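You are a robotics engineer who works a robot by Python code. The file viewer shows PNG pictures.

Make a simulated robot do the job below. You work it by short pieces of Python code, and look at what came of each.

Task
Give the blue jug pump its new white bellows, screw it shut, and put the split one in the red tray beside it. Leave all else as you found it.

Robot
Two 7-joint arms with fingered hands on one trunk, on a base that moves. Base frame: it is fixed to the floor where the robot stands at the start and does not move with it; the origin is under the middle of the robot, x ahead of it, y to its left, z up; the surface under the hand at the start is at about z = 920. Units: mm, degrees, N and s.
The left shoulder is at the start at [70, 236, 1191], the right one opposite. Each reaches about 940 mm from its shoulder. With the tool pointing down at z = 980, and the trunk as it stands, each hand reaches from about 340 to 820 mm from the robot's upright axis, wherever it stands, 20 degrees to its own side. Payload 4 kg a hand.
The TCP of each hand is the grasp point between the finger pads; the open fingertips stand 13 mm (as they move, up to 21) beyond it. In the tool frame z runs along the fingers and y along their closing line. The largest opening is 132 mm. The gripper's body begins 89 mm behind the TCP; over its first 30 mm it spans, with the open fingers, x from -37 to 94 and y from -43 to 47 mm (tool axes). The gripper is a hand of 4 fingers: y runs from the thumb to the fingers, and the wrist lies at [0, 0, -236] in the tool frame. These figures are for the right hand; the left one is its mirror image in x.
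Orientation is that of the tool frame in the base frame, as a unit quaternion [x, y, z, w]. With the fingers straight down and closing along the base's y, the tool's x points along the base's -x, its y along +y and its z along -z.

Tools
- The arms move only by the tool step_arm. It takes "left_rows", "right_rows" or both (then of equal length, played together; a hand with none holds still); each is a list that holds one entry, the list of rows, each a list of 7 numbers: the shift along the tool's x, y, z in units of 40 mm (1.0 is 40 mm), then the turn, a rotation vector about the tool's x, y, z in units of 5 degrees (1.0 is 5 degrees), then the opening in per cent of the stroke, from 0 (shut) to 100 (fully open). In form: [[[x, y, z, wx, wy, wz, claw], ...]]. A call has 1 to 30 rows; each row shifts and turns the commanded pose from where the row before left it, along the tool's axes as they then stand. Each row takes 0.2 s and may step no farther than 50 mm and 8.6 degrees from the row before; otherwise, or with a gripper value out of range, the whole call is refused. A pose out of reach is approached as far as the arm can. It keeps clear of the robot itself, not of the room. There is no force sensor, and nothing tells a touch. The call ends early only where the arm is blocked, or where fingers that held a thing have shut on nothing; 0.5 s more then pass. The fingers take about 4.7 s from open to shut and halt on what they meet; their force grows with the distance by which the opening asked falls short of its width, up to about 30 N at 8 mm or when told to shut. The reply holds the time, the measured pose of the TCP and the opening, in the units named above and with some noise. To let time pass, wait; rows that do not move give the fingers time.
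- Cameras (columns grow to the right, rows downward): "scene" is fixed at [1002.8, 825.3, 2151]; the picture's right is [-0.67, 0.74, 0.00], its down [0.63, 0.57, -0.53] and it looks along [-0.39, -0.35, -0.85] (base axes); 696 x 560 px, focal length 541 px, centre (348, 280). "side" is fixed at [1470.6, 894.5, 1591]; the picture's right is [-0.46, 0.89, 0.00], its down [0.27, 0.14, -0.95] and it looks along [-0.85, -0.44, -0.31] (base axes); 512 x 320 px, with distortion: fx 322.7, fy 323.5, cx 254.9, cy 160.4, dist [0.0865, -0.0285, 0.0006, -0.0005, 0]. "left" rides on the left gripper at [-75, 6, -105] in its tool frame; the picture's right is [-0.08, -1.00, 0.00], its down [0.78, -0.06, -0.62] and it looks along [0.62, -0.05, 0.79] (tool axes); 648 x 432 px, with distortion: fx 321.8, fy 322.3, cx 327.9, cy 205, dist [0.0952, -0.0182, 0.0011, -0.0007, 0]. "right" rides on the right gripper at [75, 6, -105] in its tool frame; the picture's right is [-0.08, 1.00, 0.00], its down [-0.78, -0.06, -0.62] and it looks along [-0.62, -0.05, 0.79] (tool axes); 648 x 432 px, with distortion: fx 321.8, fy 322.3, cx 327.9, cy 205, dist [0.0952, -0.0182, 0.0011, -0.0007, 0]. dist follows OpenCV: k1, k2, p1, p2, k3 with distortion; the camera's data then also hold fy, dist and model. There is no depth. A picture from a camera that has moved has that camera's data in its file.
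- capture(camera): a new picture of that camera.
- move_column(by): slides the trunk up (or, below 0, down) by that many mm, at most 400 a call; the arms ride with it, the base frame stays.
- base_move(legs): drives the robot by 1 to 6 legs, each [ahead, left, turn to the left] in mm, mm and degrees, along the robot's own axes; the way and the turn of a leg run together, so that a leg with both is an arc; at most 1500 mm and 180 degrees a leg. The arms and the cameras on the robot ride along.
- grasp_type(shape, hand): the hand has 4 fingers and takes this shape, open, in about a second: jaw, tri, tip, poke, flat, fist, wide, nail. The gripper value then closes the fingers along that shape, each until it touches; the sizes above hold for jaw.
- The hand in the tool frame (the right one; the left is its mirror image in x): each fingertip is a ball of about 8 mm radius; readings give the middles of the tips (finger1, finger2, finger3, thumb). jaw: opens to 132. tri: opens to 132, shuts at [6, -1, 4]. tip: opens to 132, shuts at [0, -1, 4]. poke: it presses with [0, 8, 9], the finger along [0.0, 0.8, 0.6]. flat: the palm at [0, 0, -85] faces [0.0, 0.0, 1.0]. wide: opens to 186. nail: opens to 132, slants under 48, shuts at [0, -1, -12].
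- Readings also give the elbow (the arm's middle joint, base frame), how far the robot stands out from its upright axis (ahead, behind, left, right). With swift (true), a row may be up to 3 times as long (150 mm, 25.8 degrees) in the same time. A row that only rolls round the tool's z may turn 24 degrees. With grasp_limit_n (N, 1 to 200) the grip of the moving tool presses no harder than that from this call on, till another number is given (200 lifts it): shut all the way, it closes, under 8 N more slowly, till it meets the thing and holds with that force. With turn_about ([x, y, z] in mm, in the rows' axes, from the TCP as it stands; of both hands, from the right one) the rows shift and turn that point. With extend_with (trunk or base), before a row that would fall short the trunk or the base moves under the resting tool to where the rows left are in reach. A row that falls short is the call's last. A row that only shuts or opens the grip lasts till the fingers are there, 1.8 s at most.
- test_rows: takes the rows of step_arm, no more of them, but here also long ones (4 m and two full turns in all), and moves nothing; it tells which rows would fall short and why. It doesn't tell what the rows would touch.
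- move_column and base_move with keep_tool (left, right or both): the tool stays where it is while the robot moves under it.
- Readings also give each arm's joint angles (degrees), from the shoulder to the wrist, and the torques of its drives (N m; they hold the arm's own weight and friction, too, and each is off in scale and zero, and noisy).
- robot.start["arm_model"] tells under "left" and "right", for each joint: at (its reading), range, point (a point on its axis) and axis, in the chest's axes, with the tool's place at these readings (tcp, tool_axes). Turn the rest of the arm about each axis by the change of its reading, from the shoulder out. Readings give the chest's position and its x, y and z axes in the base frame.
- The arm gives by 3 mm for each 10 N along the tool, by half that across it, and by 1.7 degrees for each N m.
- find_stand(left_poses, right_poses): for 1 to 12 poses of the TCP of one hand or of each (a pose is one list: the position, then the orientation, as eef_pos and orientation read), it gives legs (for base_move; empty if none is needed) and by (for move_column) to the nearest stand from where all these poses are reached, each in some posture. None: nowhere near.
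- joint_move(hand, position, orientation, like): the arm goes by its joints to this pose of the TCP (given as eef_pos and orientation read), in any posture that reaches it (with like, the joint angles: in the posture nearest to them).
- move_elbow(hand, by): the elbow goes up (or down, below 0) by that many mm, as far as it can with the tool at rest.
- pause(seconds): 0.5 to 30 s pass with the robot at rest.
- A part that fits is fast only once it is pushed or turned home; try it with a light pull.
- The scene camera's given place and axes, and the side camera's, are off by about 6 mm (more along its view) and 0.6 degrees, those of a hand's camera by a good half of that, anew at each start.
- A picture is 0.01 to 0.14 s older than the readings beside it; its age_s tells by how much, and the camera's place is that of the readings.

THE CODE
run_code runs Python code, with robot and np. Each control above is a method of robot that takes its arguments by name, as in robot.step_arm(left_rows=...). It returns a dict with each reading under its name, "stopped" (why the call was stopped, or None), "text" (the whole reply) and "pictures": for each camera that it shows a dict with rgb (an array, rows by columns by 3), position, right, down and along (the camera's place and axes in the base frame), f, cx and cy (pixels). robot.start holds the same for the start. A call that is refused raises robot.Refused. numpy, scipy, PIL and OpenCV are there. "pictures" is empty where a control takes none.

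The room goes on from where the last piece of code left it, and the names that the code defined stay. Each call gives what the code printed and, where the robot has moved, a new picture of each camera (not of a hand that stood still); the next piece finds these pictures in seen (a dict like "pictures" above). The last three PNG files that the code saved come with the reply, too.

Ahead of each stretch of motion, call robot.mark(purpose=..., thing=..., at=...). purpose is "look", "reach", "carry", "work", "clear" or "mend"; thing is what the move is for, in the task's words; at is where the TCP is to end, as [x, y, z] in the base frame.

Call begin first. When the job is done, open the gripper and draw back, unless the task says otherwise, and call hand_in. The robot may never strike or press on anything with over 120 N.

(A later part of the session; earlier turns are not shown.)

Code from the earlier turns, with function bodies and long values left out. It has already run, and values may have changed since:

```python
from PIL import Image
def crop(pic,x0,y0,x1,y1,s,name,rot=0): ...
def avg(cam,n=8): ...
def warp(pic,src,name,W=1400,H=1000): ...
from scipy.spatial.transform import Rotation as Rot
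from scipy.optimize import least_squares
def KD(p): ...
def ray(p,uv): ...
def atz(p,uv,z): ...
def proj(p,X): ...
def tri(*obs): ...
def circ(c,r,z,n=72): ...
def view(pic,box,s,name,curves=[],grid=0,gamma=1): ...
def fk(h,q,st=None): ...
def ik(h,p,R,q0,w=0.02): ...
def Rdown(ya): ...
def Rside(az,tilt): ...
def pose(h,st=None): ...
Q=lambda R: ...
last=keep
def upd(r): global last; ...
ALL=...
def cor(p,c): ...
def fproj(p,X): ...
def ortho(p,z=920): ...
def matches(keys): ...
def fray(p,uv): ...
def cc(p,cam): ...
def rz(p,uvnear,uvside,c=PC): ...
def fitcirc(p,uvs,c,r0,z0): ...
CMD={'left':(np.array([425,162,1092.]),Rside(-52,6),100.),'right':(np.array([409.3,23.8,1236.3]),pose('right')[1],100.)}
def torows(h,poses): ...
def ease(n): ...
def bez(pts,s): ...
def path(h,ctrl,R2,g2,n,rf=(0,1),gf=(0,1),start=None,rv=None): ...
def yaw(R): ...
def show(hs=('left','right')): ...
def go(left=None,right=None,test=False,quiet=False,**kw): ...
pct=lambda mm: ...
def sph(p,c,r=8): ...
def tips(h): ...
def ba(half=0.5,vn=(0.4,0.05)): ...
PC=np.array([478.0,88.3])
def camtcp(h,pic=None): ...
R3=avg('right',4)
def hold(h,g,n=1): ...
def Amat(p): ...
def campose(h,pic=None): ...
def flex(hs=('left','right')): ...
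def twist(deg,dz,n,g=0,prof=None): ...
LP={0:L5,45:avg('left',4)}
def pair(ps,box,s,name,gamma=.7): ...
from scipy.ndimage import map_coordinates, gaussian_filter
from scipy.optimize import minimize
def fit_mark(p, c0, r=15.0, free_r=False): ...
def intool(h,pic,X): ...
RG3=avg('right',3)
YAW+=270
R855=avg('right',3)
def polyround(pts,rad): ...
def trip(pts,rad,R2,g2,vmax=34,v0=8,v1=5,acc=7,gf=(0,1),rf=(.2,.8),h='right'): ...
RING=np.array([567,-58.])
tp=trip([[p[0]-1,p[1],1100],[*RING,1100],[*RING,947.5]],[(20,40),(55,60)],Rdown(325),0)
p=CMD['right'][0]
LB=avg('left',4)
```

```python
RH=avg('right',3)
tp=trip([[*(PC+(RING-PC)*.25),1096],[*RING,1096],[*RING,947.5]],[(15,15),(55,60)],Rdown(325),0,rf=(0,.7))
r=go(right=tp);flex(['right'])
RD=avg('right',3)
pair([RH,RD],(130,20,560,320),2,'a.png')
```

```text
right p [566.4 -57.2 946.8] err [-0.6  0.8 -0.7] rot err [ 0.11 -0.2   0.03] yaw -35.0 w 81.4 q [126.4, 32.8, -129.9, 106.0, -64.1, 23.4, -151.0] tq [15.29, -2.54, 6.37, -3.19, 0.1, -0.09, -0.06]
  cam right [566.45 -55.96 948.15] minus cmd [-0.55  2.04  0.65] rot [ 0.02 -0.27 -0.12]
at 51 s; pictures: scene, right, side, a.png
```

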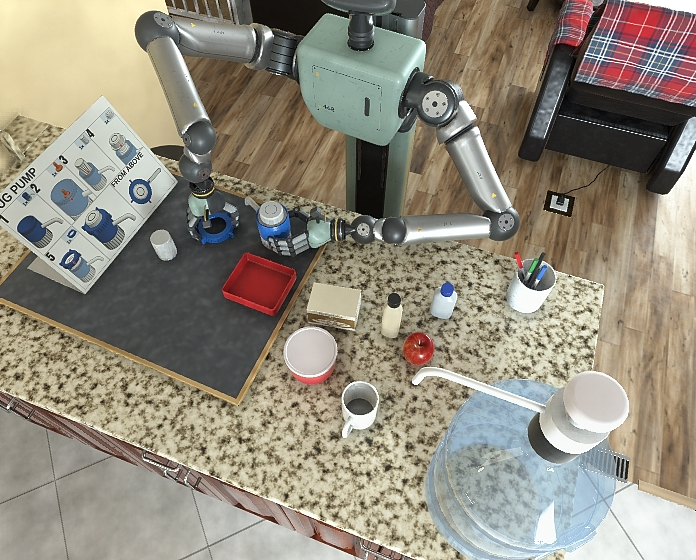

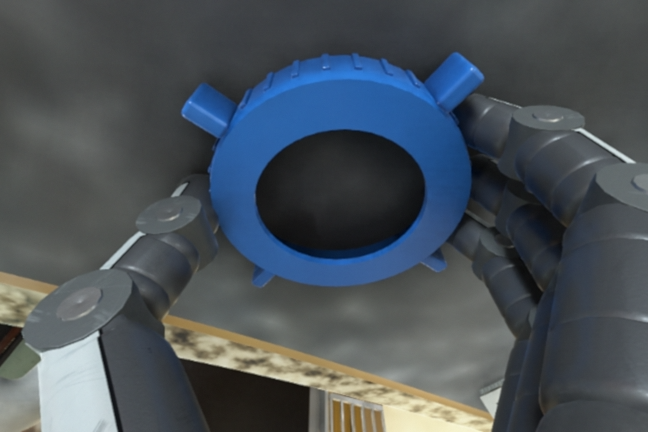

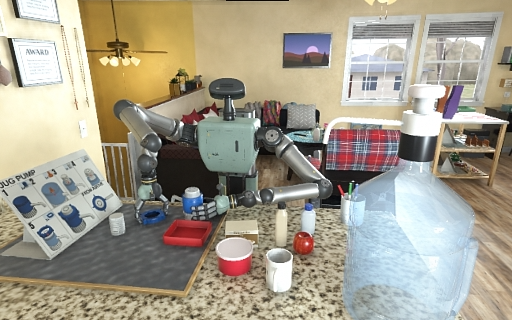

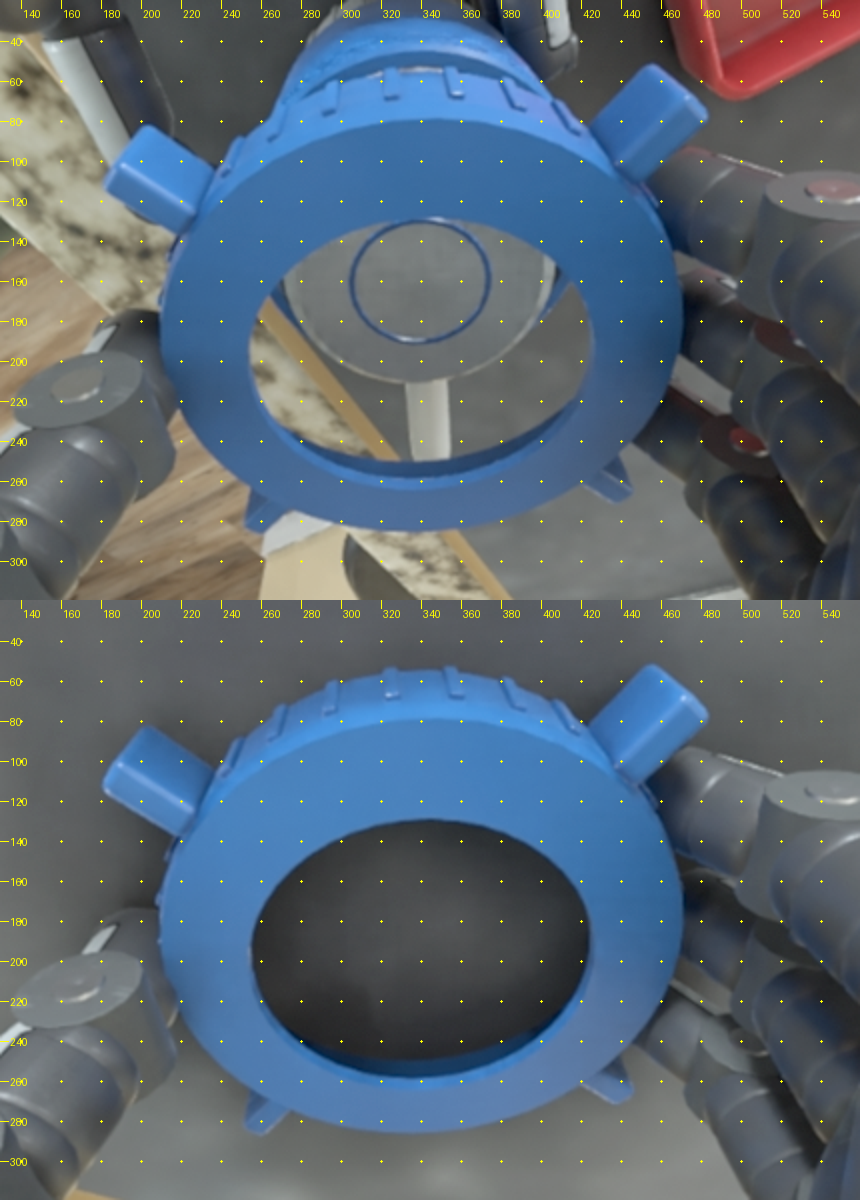

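```python
X=fit_mark(cc(RH,'right'),[*PC,1059],14.8);print('button',X,campose('right',RH)[0],intool('right',RH,X))
lb=cc(LB,'left')
def fitc3(p,uvs,x0,fix):
    x0=np.array(x0,float);fr=[i for i in range(4) if i not in fix]
    def f(y):
        x=x0.copy();x[fr]=y
        return [np.linalg.norm(atz(p,uv,x[2])[:2]-x[:2])-x[3] for uv in uvs]
    s=least_squares(f,x0[fr]);x=x0.copy();x[fr]=s.x;return x,np.abs(s.fun).max()
view(lb,(160,0,560,150),3.5,'a.png',curves=[circ([477.5,90.5],42,1037),circ([477.5,90.5],39,1037),circ([477.5,90.5],30.5,1034)],grid=20,gamma=.7)
print(campose('left',LB))
```

```text
button [-4.18e+14 -6.45e+14 -2.22e+15] [ 476.41   90.66 1085.07] [-6.81e+14 -3.45e+14  2.22e+15]
(array([476.06,  92.21, 975.12]), array([[-0.05,  0.79,  0.61],
       [ 0.07,  0.61, -0.79],
       [-1.  , -0.  , -0.09]]))
at 51 s; pictures: a.png
```

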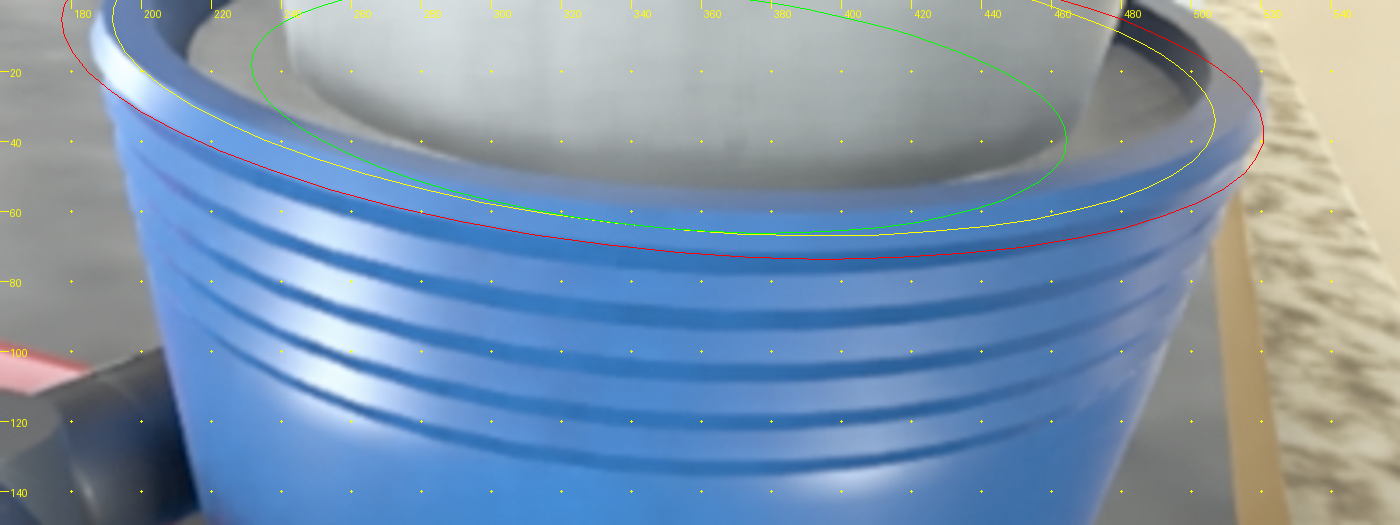

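```python
print(atz(cc(RH,'right'),(339.7,160.5),1059.3))
robot.mark(purpose='clear',thing="jug pump's screw ring",at=[*RING,947.5])
r=go(right=hold('right',pct(104)))
RREL=avg('right',3)
BT=np.array([476.5,88.5])
robot.mark(purpose='reach',thing="jug pump's white button",at=[*BT,1055])
tp=trip([[*RING,1102],[*BT,1102],[*BT,1078]],[(60,55),(45,18)],Rdown(340),pct(84),gf=(.3,.9),v1=6)
r=go(right=tp);flex(['right'])
RB=avg('right',3)
pair([RREL,RB],(130,20,560,320),2.4,'a.png')
```

```text
[ 478.26   91.11 1059.3 ]
right p [566.2 -57.3 947.1] err [-0.8  0.7 -0.4] rot err [ 0.11 -0.2   0.03] yaw -35.0 w 104.6 q [126.4, 32.8, -129.9, 106.0, -64.1, 23.5, -151.0] tq [15.13, -3.34, 6.37, -3.41, 0.0, -0.04, -0.06]
right p [ 476.3   89.3 1078.8] err [-0.2  0.8  0.8] rot err [-0.32  0.06 -0.04] yaw -20.0 w 83.8 q [137.8, 13.9, -116.6, 102.4, -66.8, 42.1, -147.9] tq [13.54, 3.26, 5.37, -5.2, 0.1, -0.09, -0.02]
  cam right [ 476.05   89.86 1079.78] minus cmd [-0.45  1.36  1.78] rot [-0.2   0.07 -0.1 ]
at 56 s; pictures: scene, right, side, a.png
```

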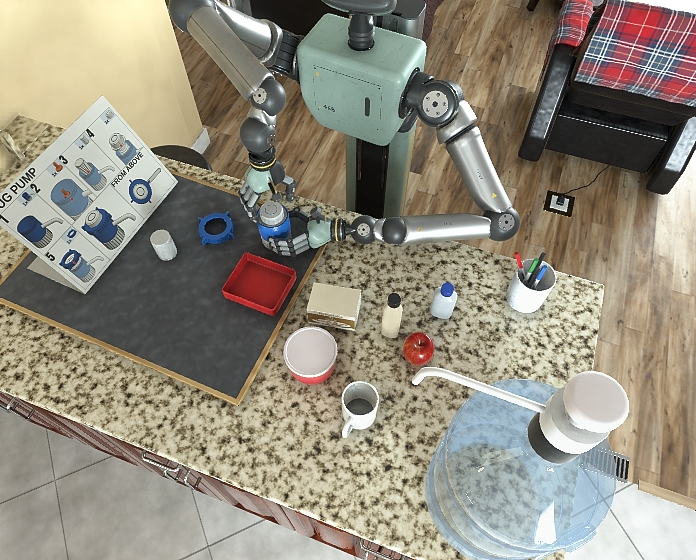

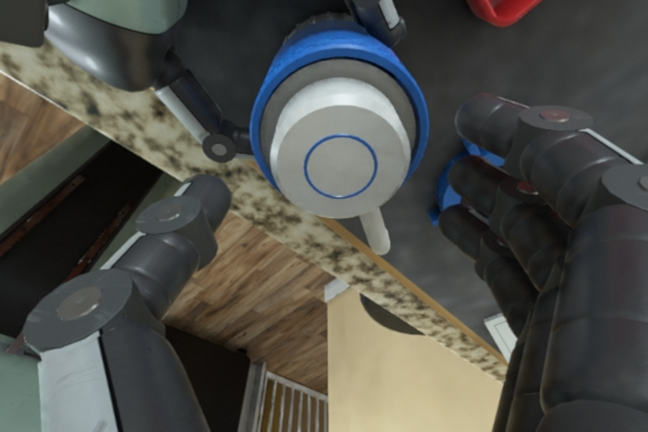

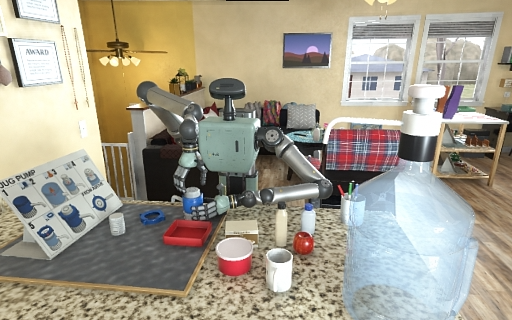

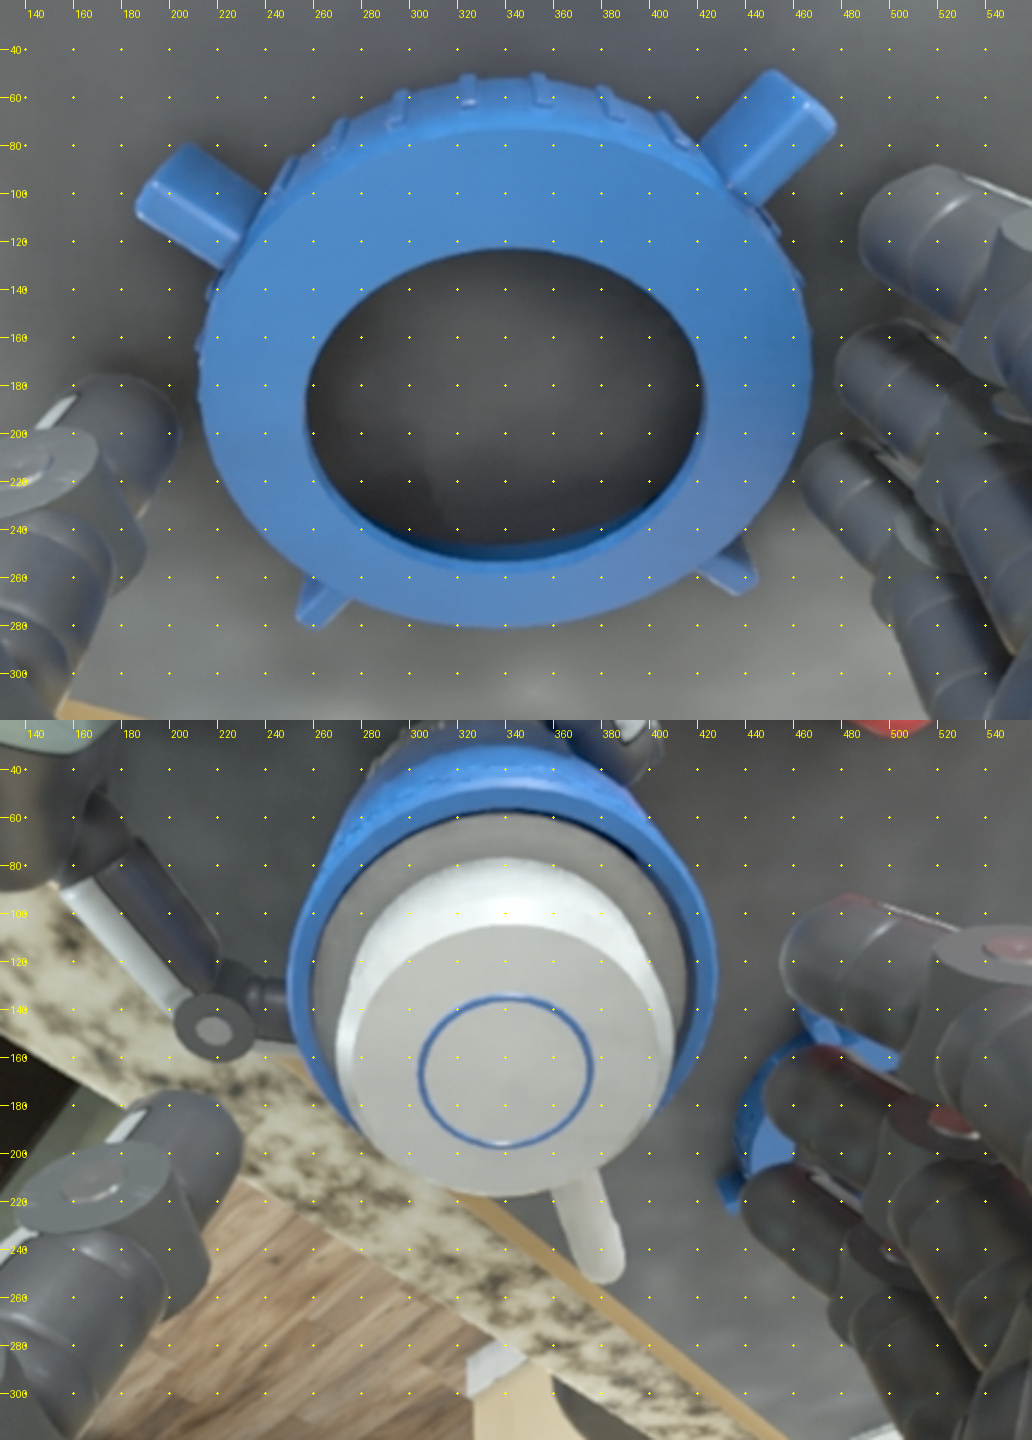

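```python
def edgefit(p,x0,chan,fixr=True,sig=(2,0.8),ang=None,sign=1):
    # fit a level circle to an edge: chan is larger inside for sign=1
    a=p['rgb'].astype(float);b={'blue':a[...,2]-a[...,0],'gray':a.mean(2)}[chan]
    t=np.radians(ang if ang is not None else np.arange(0,360,4.))
    def sc(x,B):
        r=x0[3] if fixr else x[3];v=0
        for s,d in((1,-.35),(-1,.35)):
            uv=fproj(p,np.stack([x[0]+(r+d)*np.cos(t),x[1]+(r+d)*np.sin(t),np.full(len(t),x[2])],1));v=v+s*map_coordinates(B,[uv[:,1],uv[:,0]],order=1,mode='nearest')
        return -(sign*v).mean()
    x=np.array(x0[:3] if fixr else x0,float)
    for sg in sig:
        x=minimize(sc,x,args=(gaussian_filter(b,sg),),method='Nelder-Mead',options=dict(initial_simplex=x+.7*np.vstack([np.zeros(len(x)),np.eye(len(x))]),xatol=.01,fatol=.001)).x
    return x
def fit_mark(p,c0,r=14.8):
    a=p['rgb'].astype(float);b=a[...,2]-a[...,0]
    def sc(x,B):
        uv=fproj(p,circ(x[:2],r,x[2],90));return -map_coordinates(B,[uv[:,1],uv[:,0]],order=1).mean()
    x=np.array(c0,float)
    for sg in (3,1):
        x=minimize(sc,x,args=(gaussian_filter(b,sg),),method='Nelder-Mead',options=dict(initial_simplex=x+.5*np.vstack([np.zeros(3),np.eye(3)]),xatol=.01,fatol=.001)).x
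    return x
rb=cc(RB,'right')
X0=atz(rb,(340,166),1059.3);X=fit_mark(rb,X0);print(X0,X,'rel',X-campose('right',RB)[0],intool('right',RB,X))
for n,p in [('R2',ALL['R2'][1]),('R3',R3)]:
    X2=fit_mark(cc(p,'right'),[*PC,1058.3]);print(n,X2,intool('right',p,X2))
view(rb,(230,20,450,240),5,'a.png',curves=[circ(X,14.8,X[2]),circ(X,41,X[2]-20.5),circ(X,37.5,X[2]-20.5),circ(X,30.5,X[2]-24)])
```

```text
[ 478.06   90.23 1059.3 ] [ 478.26   90.82 1061.91] rel [  2.21   0.96 -17.87] [ 1.73  1.74 17.87]
R2 [ 477.92   88.74 1059.37] [ 1.08 -0.79 51.11]
R3 [ 477.85   88.78 1057.7 ] [  1.45   0.08 -21.74]
at 56 s; pictures: a.png
```

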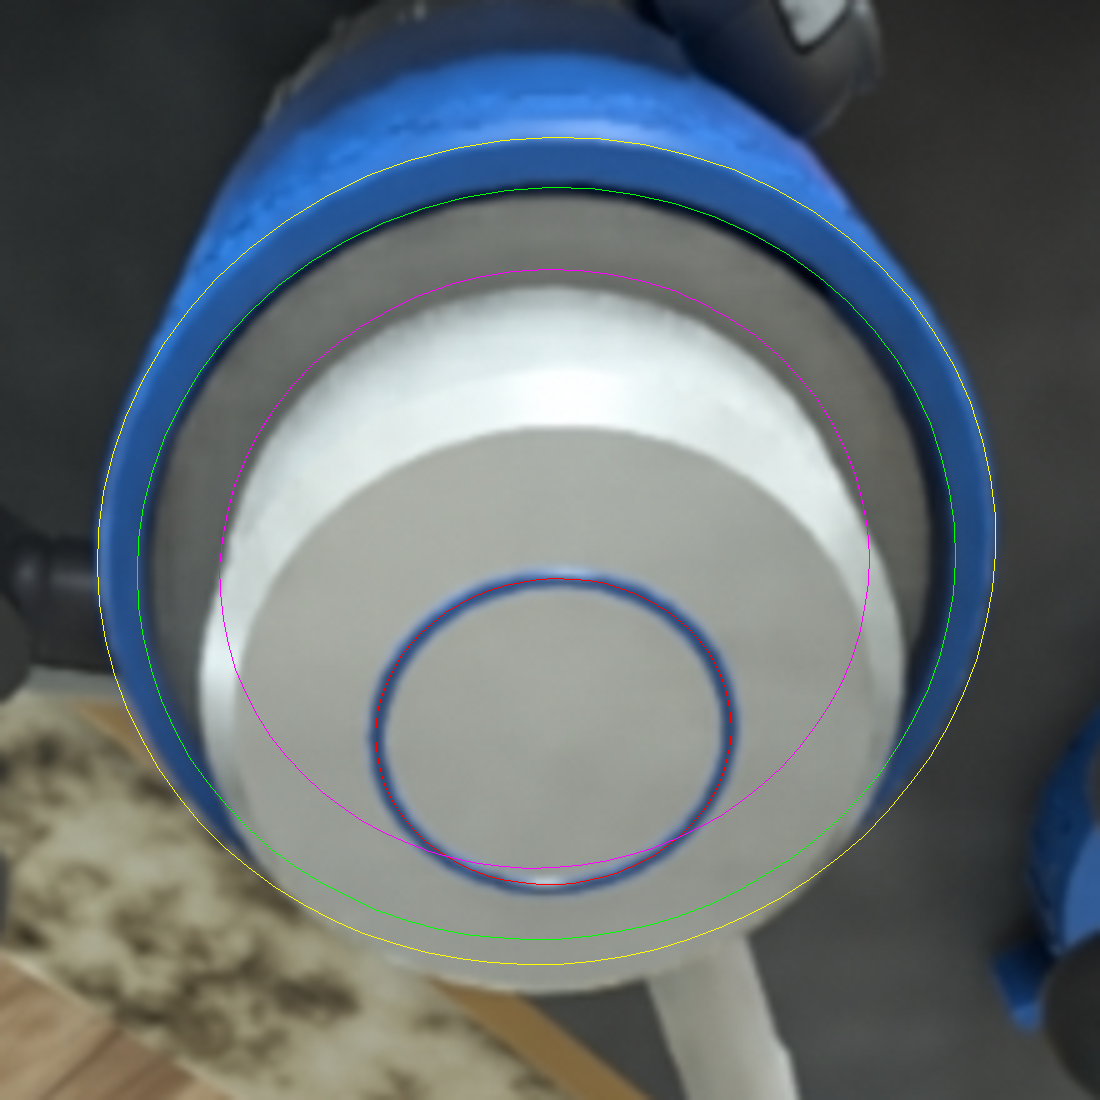

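```python
BT=np.array([478.2,88.4])
r=go(right=path('right',[[*BT,1070],[*BT,1055.5]],CMD['right'][1],pct(76),3))
RB1=avg('right',3)
r=go(right=hold('right',0),grasp_limit_n=15);print(last['right_fingertips'])
RB2=avg('right',3)
robot.mark(purpose='carry',thing="jug pump's white button (to the mat)",at=[665,18,955])
r=go(right=path('right',[[*BT,1097]],CMD['right'][1],0,6));show(['left'])
RB3=avg('right',3);LB3=avg('left',3)
pair([RB1,RB2,RB3],(130,40,560,320),1.8,'a.png');Image.fromarray(LB3['rgb']).save('b.png')
view(avg('side',4),(150,150,240,240),10,'c.png')
```

```text
right p [ 478.5   88.5 1056.3] err [0.3 0.1 0.8] rot err [-0.32  0.06 -0.04] yaw -20.0 w 76.0 q [135.5, 14.3, -117.2, 103.7, -65.5, 39.1, -146.8] tq [14.27, 3.05, 5.7, -5.24, -0.03, -0.01, -0.05]
right p [ 478.6   88.7 1056.4] err [0.4 0.3 0.9] rot err [-0.32  0.06 -0.04] yaw -20.0 w 48.7 q [135.5, 14.3, -117.2, 103.7, -65.5, 39.1, -146.8] tq [13.98, 2.55, 5.62, -5.19, 0.0, -0.01, -0.06]
[[22.5, 26.3, 4.3], [0.2, 34.8, 5.6], [-22.9, 27.2, 5.0], [-1.3, -35.9, 3.4]]
right p [ 478.2   90.2 1096.3] err [ 0.   1.8 -0.7] rot err [-0.32  0.06 -0.04] yaw -20.0 w 48.5 q [139.4, 13.5, -116.6, 100.5, -68.3, 44.4, -149.9] tq [13.97, 3.09, 5.56, -5.4, -0.03, 0.04, -0.01]
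left p [474.9  92.3 975.9] err [-0.95  1.25  0.59] rot err [ 0.05  0.12 -0.  ] yaw 38.0 w 72.6 q [33.9, 51.3, -59.9, 125.5, -10.1, -1.8, 144.1] tq [18.41, 4.28, 10.71, 7.71, 2.76, 1.31, -0.03]
at 61 s; pictures: scene, right, side, a.png, b.png, c.png
```

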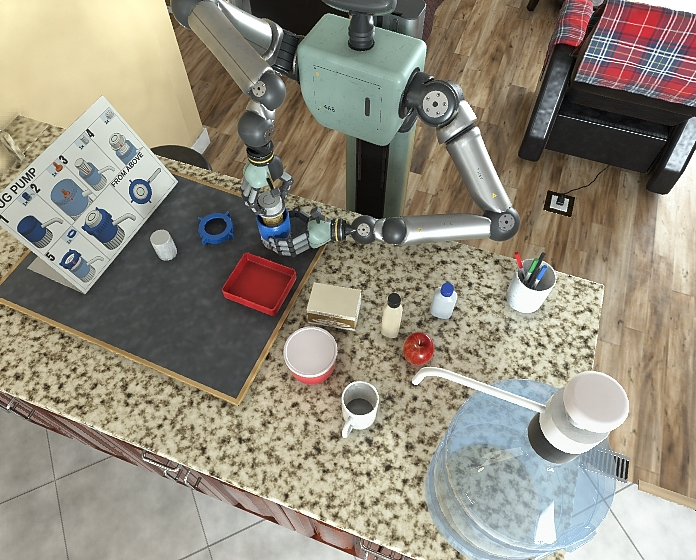

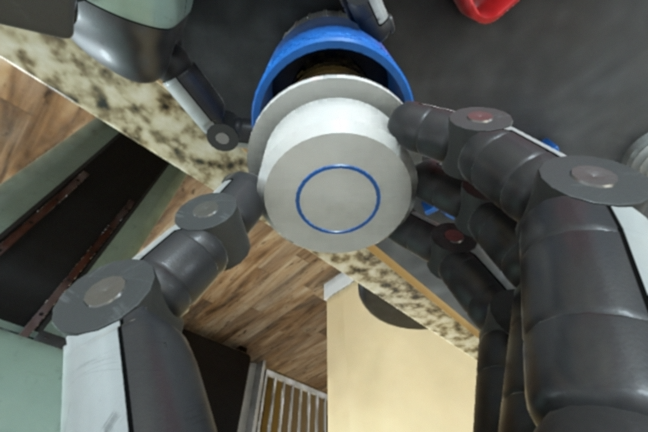

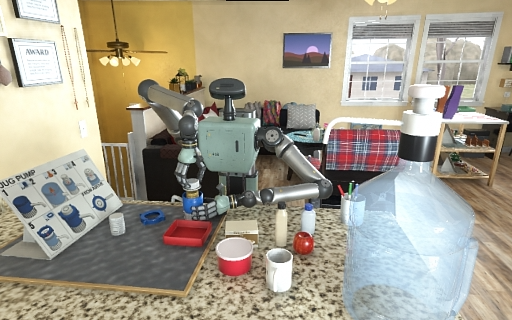

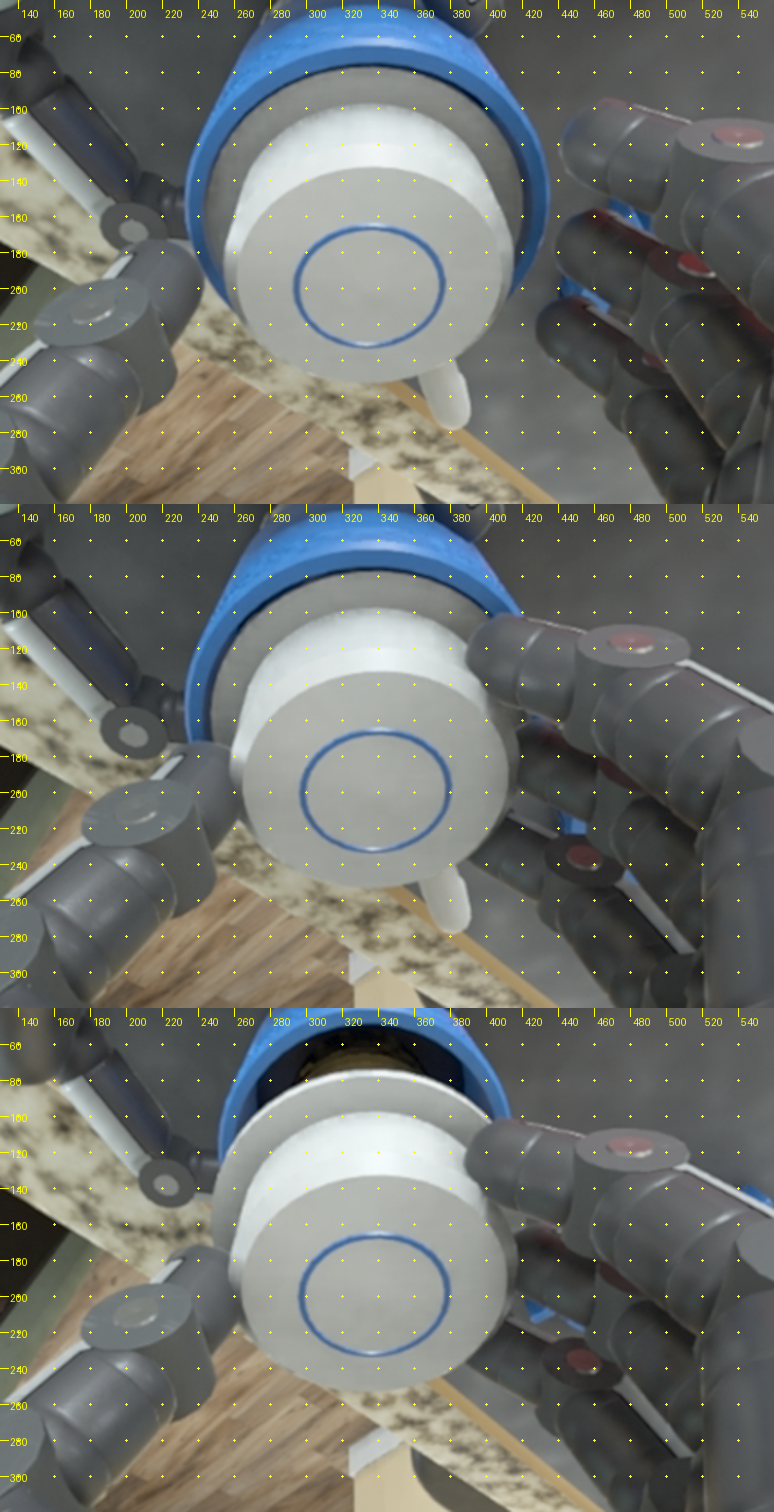

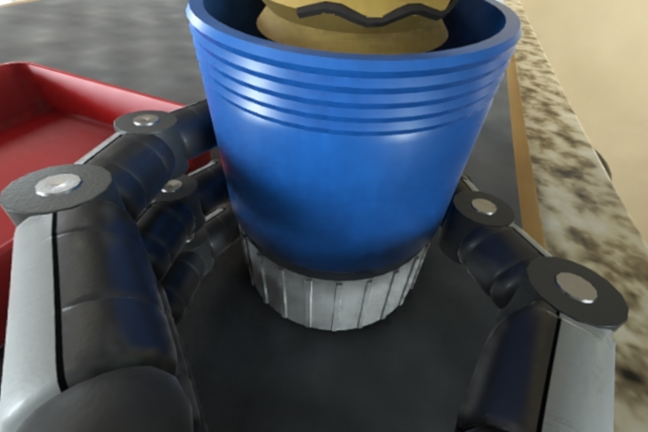

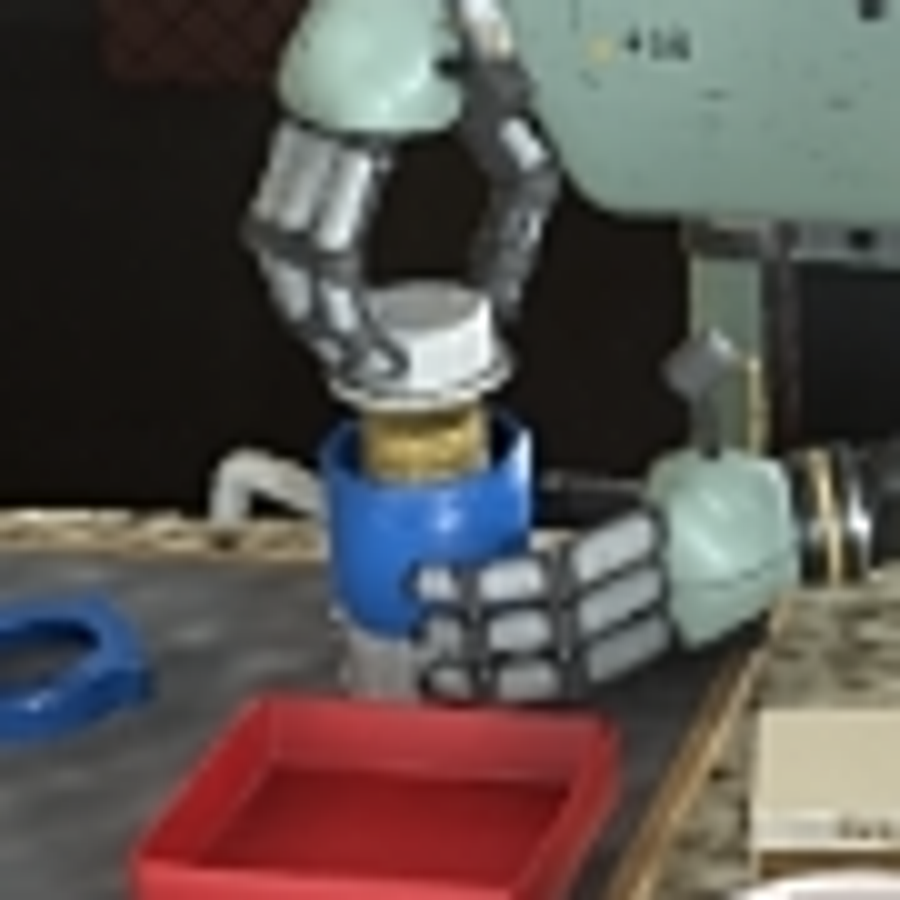

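```python
sd=cc(avg('side',8),'side');sc_=cc(avg('scene',8),'scene')
cv=[circ(BT+[0,1.5],25,1056.5),circ(BT+[0,1.5],36,1076),circ(BT+[0,1.5],41,1039)]
ims=[view(sd,(175,170,210,205),18,None),view(sd,(175,170,210,205),18,None,curves=cv),view(sc_,(248,188,296,236),13.125,None),view(sc_,(248,188,296,236),13.125,None,curves=cv)]
W=Image.new('RGB',(1260,1260))
for i,im in enumerate(ims):W.paste(im,(630*(i%2),630*(i//2)))
W.save('a.png')
view(cc(RB3,'right'),(270,20,400,100),9,'b.png',gamma=.45,curves=[circ(BT+[0,1.5],25,985),circ(BT+[0,1.5],25,1026)])
```

```text
at 61 s; pictures: a.png, b.png
```

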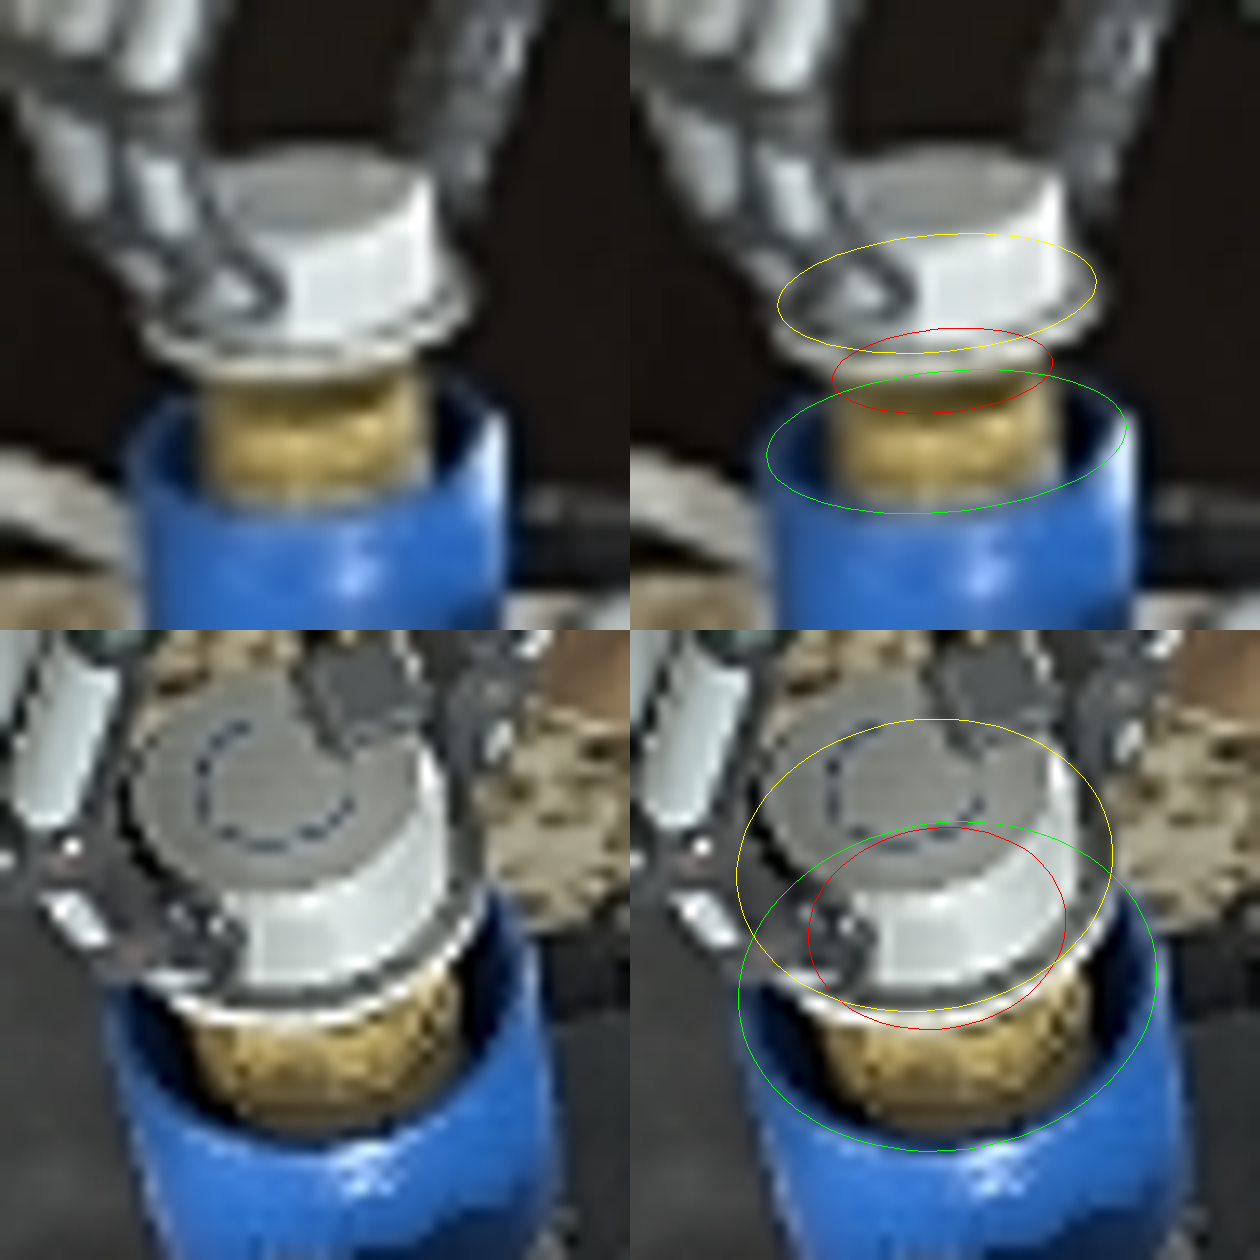

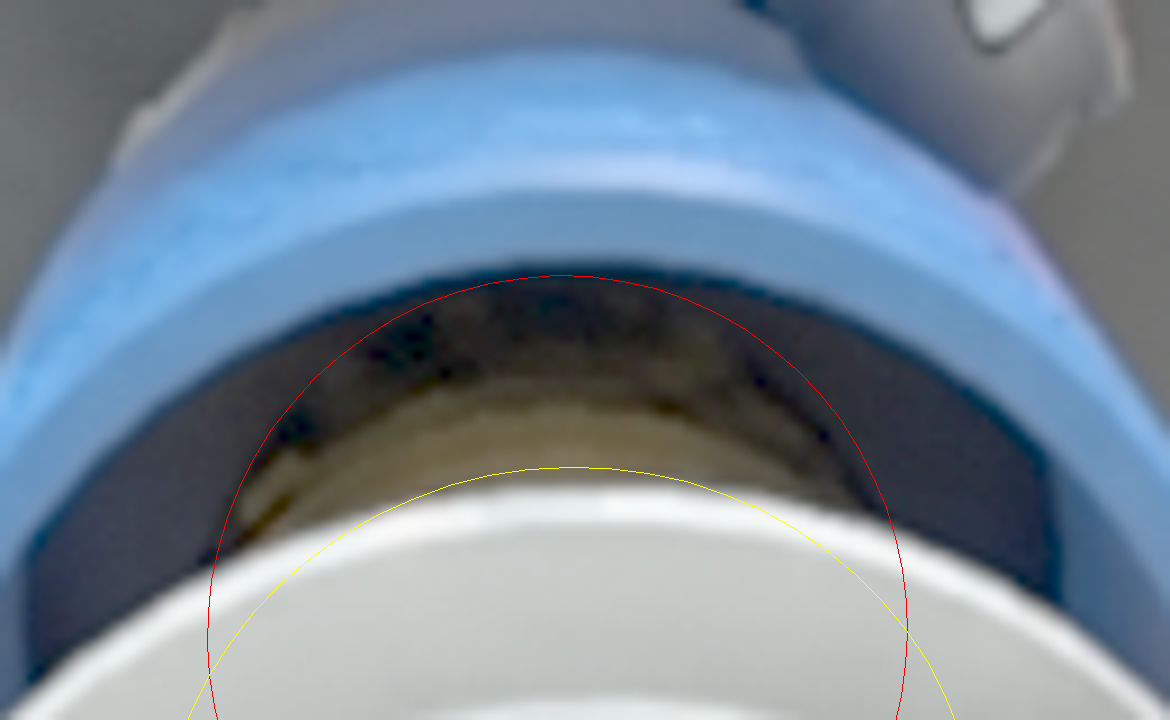

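```python
BUT=np.array([665,18.])
tp=trip([[*BUT,1100],[*BUT,955.3]],[(90,80)],Rdown(340),0)
r=go(right=tp);flex(['right'])
RBD=avg('right',3)
robot.mark(purpose='clear',thing="jug pump's white button",at=[*BUT,955.3])
r=go(right=hold('right',pct(76)))
RBR=avg('right',3)
robot.mark(purpose='reach',thing="split bellows",at=[*BT,1054])
tp=trip([[*BUT,1104],[*BT,1104],[*BT,1082]],[(70,80),(45,18)],Rdown(340),pct(72),gf=(.3,.9),v1=6)
r=go(right=tp);flex(['right'])
RO=avg('right',3)
pair([RBD,RBR],(130,20,560,320),2,'a.png')
view(RO,(230,20,450,240),5,'b.png',grid=10,gamma=.7)
```

```text
right p [664.7  18.  956.9] err [-0.3  0.   1.6] rot err [ 0.07 -0.09 -0.04] yaw -20.0 w 48.1 q [124.2, 10.2, -144.4, 76.8, -49.8, 42.5, -168.4] tq [18.15, 0.81, 4.19, -5.37, 0.14, 0.04, 0.01]
  cam right [665.06  19.09 957.58] minus cmd [0.06 1.09 2.28] rot [ 0.11 -0.16 -0.03]
right p [664.9  17.2 955.6] err [-0.1 -0.8  0.3] rot err [ 0.16 -0.03 -0.04] yaw -20.0 w 77.1 q [124.1, 10.3, -144.4, 76.9, -49.8, 42.4, -168.3] tq [18.51, 0.15, 3.93, -6.03, 0.02, -0.02, -0.04]
right p [ 478.2   88.8 1081.6] err [ 0.   0.4 -0.4] rot err [-0.   -0.   -0.04] yaw -20.0 w 73.5 q [142.9, 11.9, -123.4, 103.5, -57.9, 45.4, -144.8] tq [13.42, 3.63, 4.94, -5.73, 0.11, -0.08, -0.02]
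  cam right [ 478.01   90.65 1081.65] minus cmd [-0.19  2.25 -0.35] rot [-0.05 -0.02 -0.11]
at 69 s; pictures: scene, right, side, a.png, b.png
```

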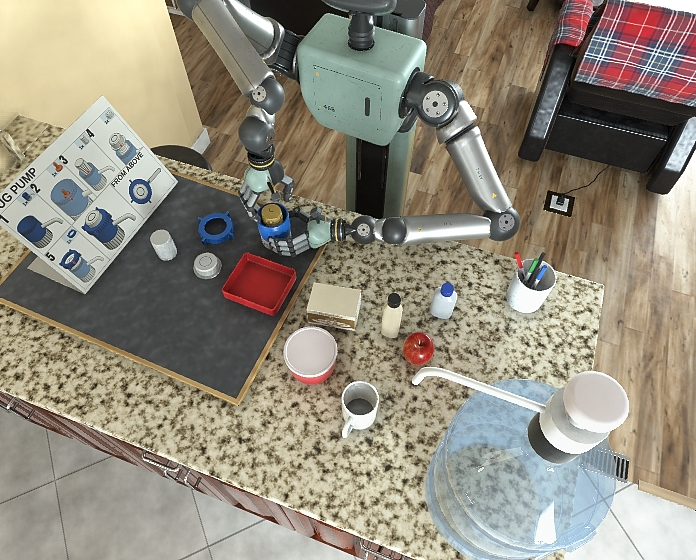

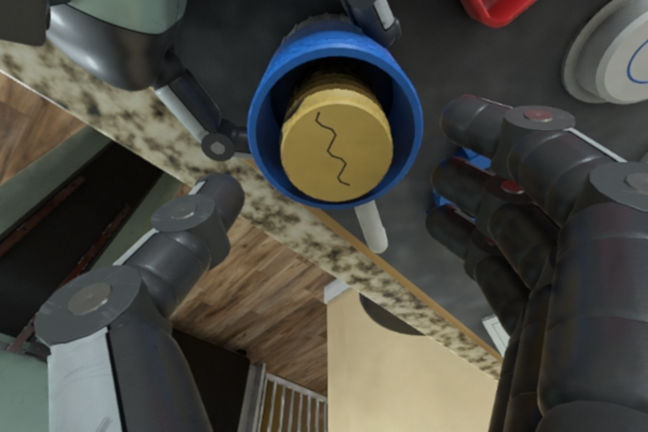

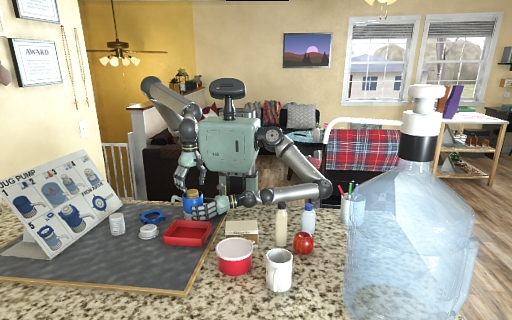

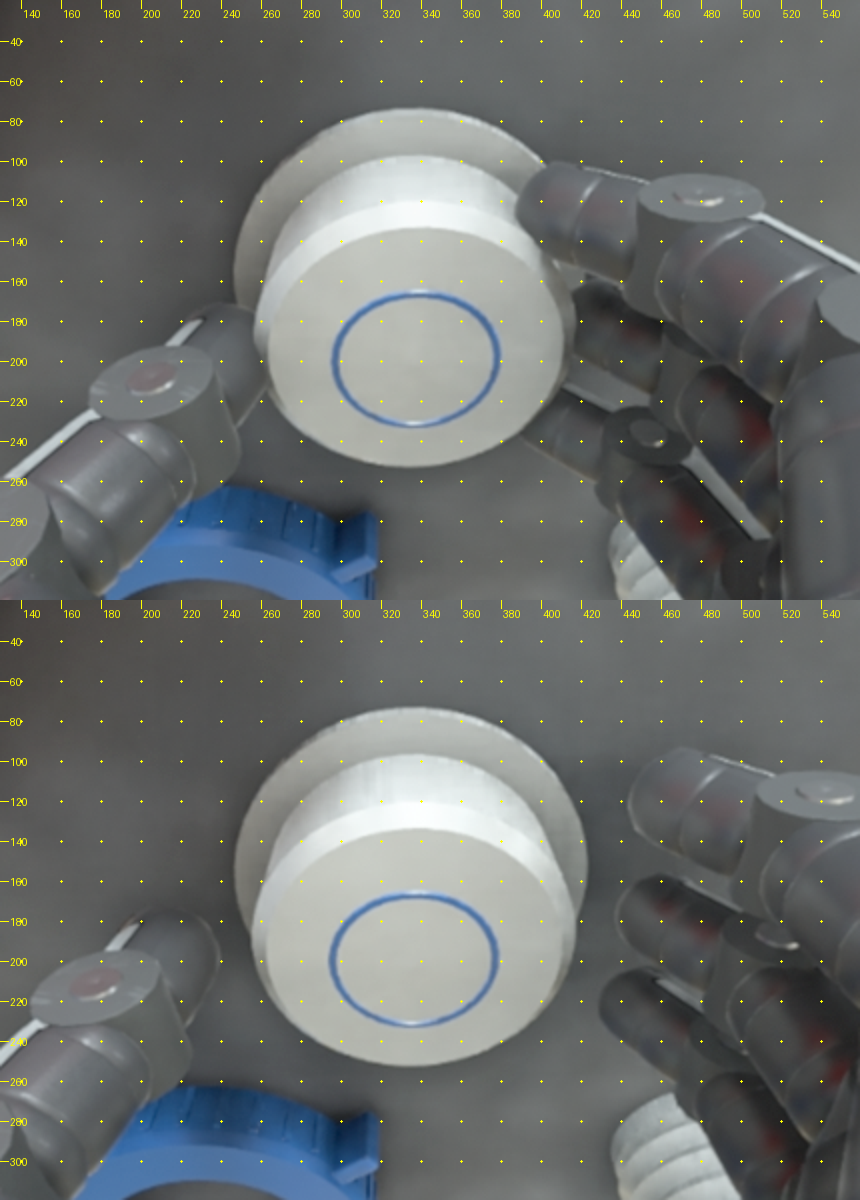

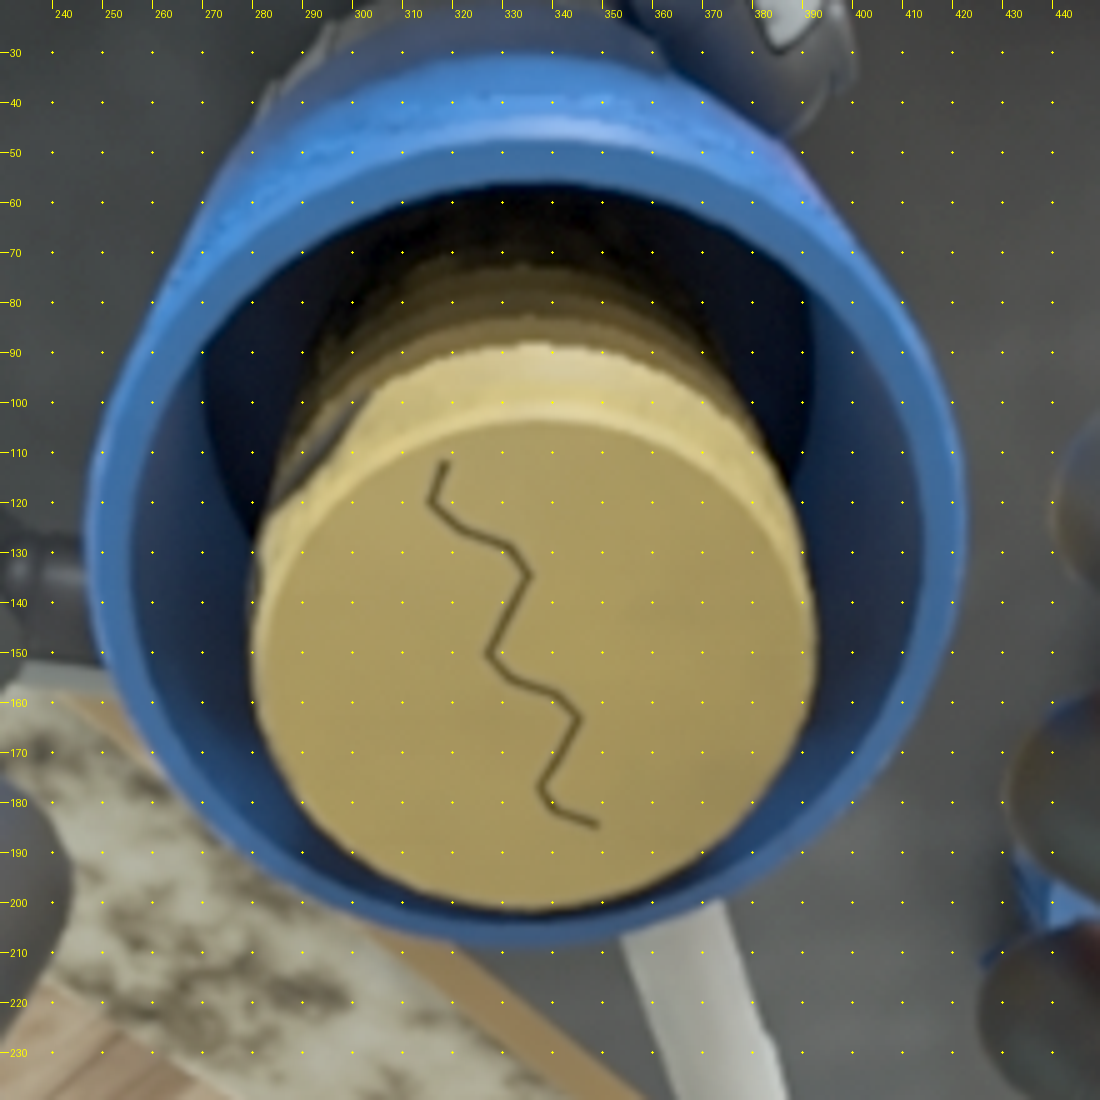

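```python
ro=cc(RO,'right');tc=campose('right',RO)[0]
rim_o=[(247,125),(422.5,122),(337,47),(335,209.5),(270,71.5),(402,70),(266,180),(402,180)]
rim_i=[(255.5,130),(414.3,126),(337,56),(335,204)]
top=[(282.3,155),(391,153),(337,103.3),(335,202),(297,119),(377,119),(297,187.5),(375,186.5)]
for n,u,r_,z in(('rim out',rim_o[:4],41,1039),('rim in',rim_i,37,1039),('top',top,24.5,1056),('top',top,25,1056)):
    x,e=fitc3(ro,u,[*BT,z,r_],[3]);print(n,x,round(e,2),'in cmd frame',x[:3]-tc+CMD['right'][0])
```

```text
rim out [ 478.41   91.72 1039.67   41.  ] 0.05 in cmd frame [ 478.6    89.47 1040.02]
rim in [ 478.83   92.51 1040.82   37.  ] 0.14 in cmd frame [ 479.02   90.26 1041.17]
top [ 478.4    90.55 1052.42   24.5 ] 0.4 in cmd frame [ 478.59   88.3  1052.77]
top [ 477.87   89.16 1049.83   25.  ] 0.41 in cmd frame [ 478.06   86.91 1050.18]
at 69 s; pictures: none, as the robot has not moved
```

```python
BT=np.array([478.4,88.6])
r=go(right=path('right',[[*BT,1070],[*BT,1053]],CMD['right'][1],pct(63),4,gf=(0,.7)))
RO1=avg('right',3)
r=go(right=hold('right',0),grasp_limit_n=22);print(last['right_fingertips'])
RO2=avg('right',3)
robot.mark(purpose='carry',thing="split bellows (to the red tray)",at=[612,166,1006])
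r=go(right=path('right',[[*BT,1075]],CMD['right'][1],0,4));show(['left'])
RO3=avg('right',3);LO3=avg('left',3)
pair([RO1,RO2,RO3],(130,40,560,320),1.8,'a.png');Image.fromarray(LO3['rgb']).save('b.png')
```

```text
right p [ 477.7   89.1 1052.8] err [-0.7  0.5 -0.2] rot err [-0.   -0.   -0.04] yaw -20.0 w 62.0 q [140.0, 12.2, -123.7, 105.4, -56.5, 41.3, -143.1] tq [14.02, 3.54, 5.19, -5.37, -0.04, 0.0, -0.03]
right p [ 477.7   89.1 1053.1] err [-0.7  0.5  0.1] rot err [-0.   -0.   -0.04] yaw -20.0 w 37.9 q [140.0, 12.2, -123.7, 105.4, -56.5, 41.3, -143.1] tq [13.49, 2.97, 5.11, -5.65, 0.06, 0.02, -0.05]
[[23.5, 18.0, 5.1], [0.5, 28.6, 5.0], [-22.7, 20.1, 5.4], [0.5, -33.1, 2.9]]
right p [ 477.7   88.3 1075.1] err [-0.7 -0.3  0.1] rot err [-0.   -0.   -0.04] yaw -20.0 w 37.9 q [142.0, 12.0, -123.3, 103.9, -57.7, 44.2, -144.5] tq [13.41, 3.11, 4.97, -6.26, -0.06, 0.03, -0.06]
left p [474.8  92.3 976. ] err [-1.05  1.25  0.69] rot err [ 0.05  0.12 -0.15] yaw 37.9 w 72.5 q [33.9, 51.3, -59.9, 125.4, -10.0, -1.8, 144.0] tq [18.43, 3.87, 10.51, 7.28, 2.67, 1.29, 0.01]
at 74 s; pictures: scene, right, side, a.png, b.png
```

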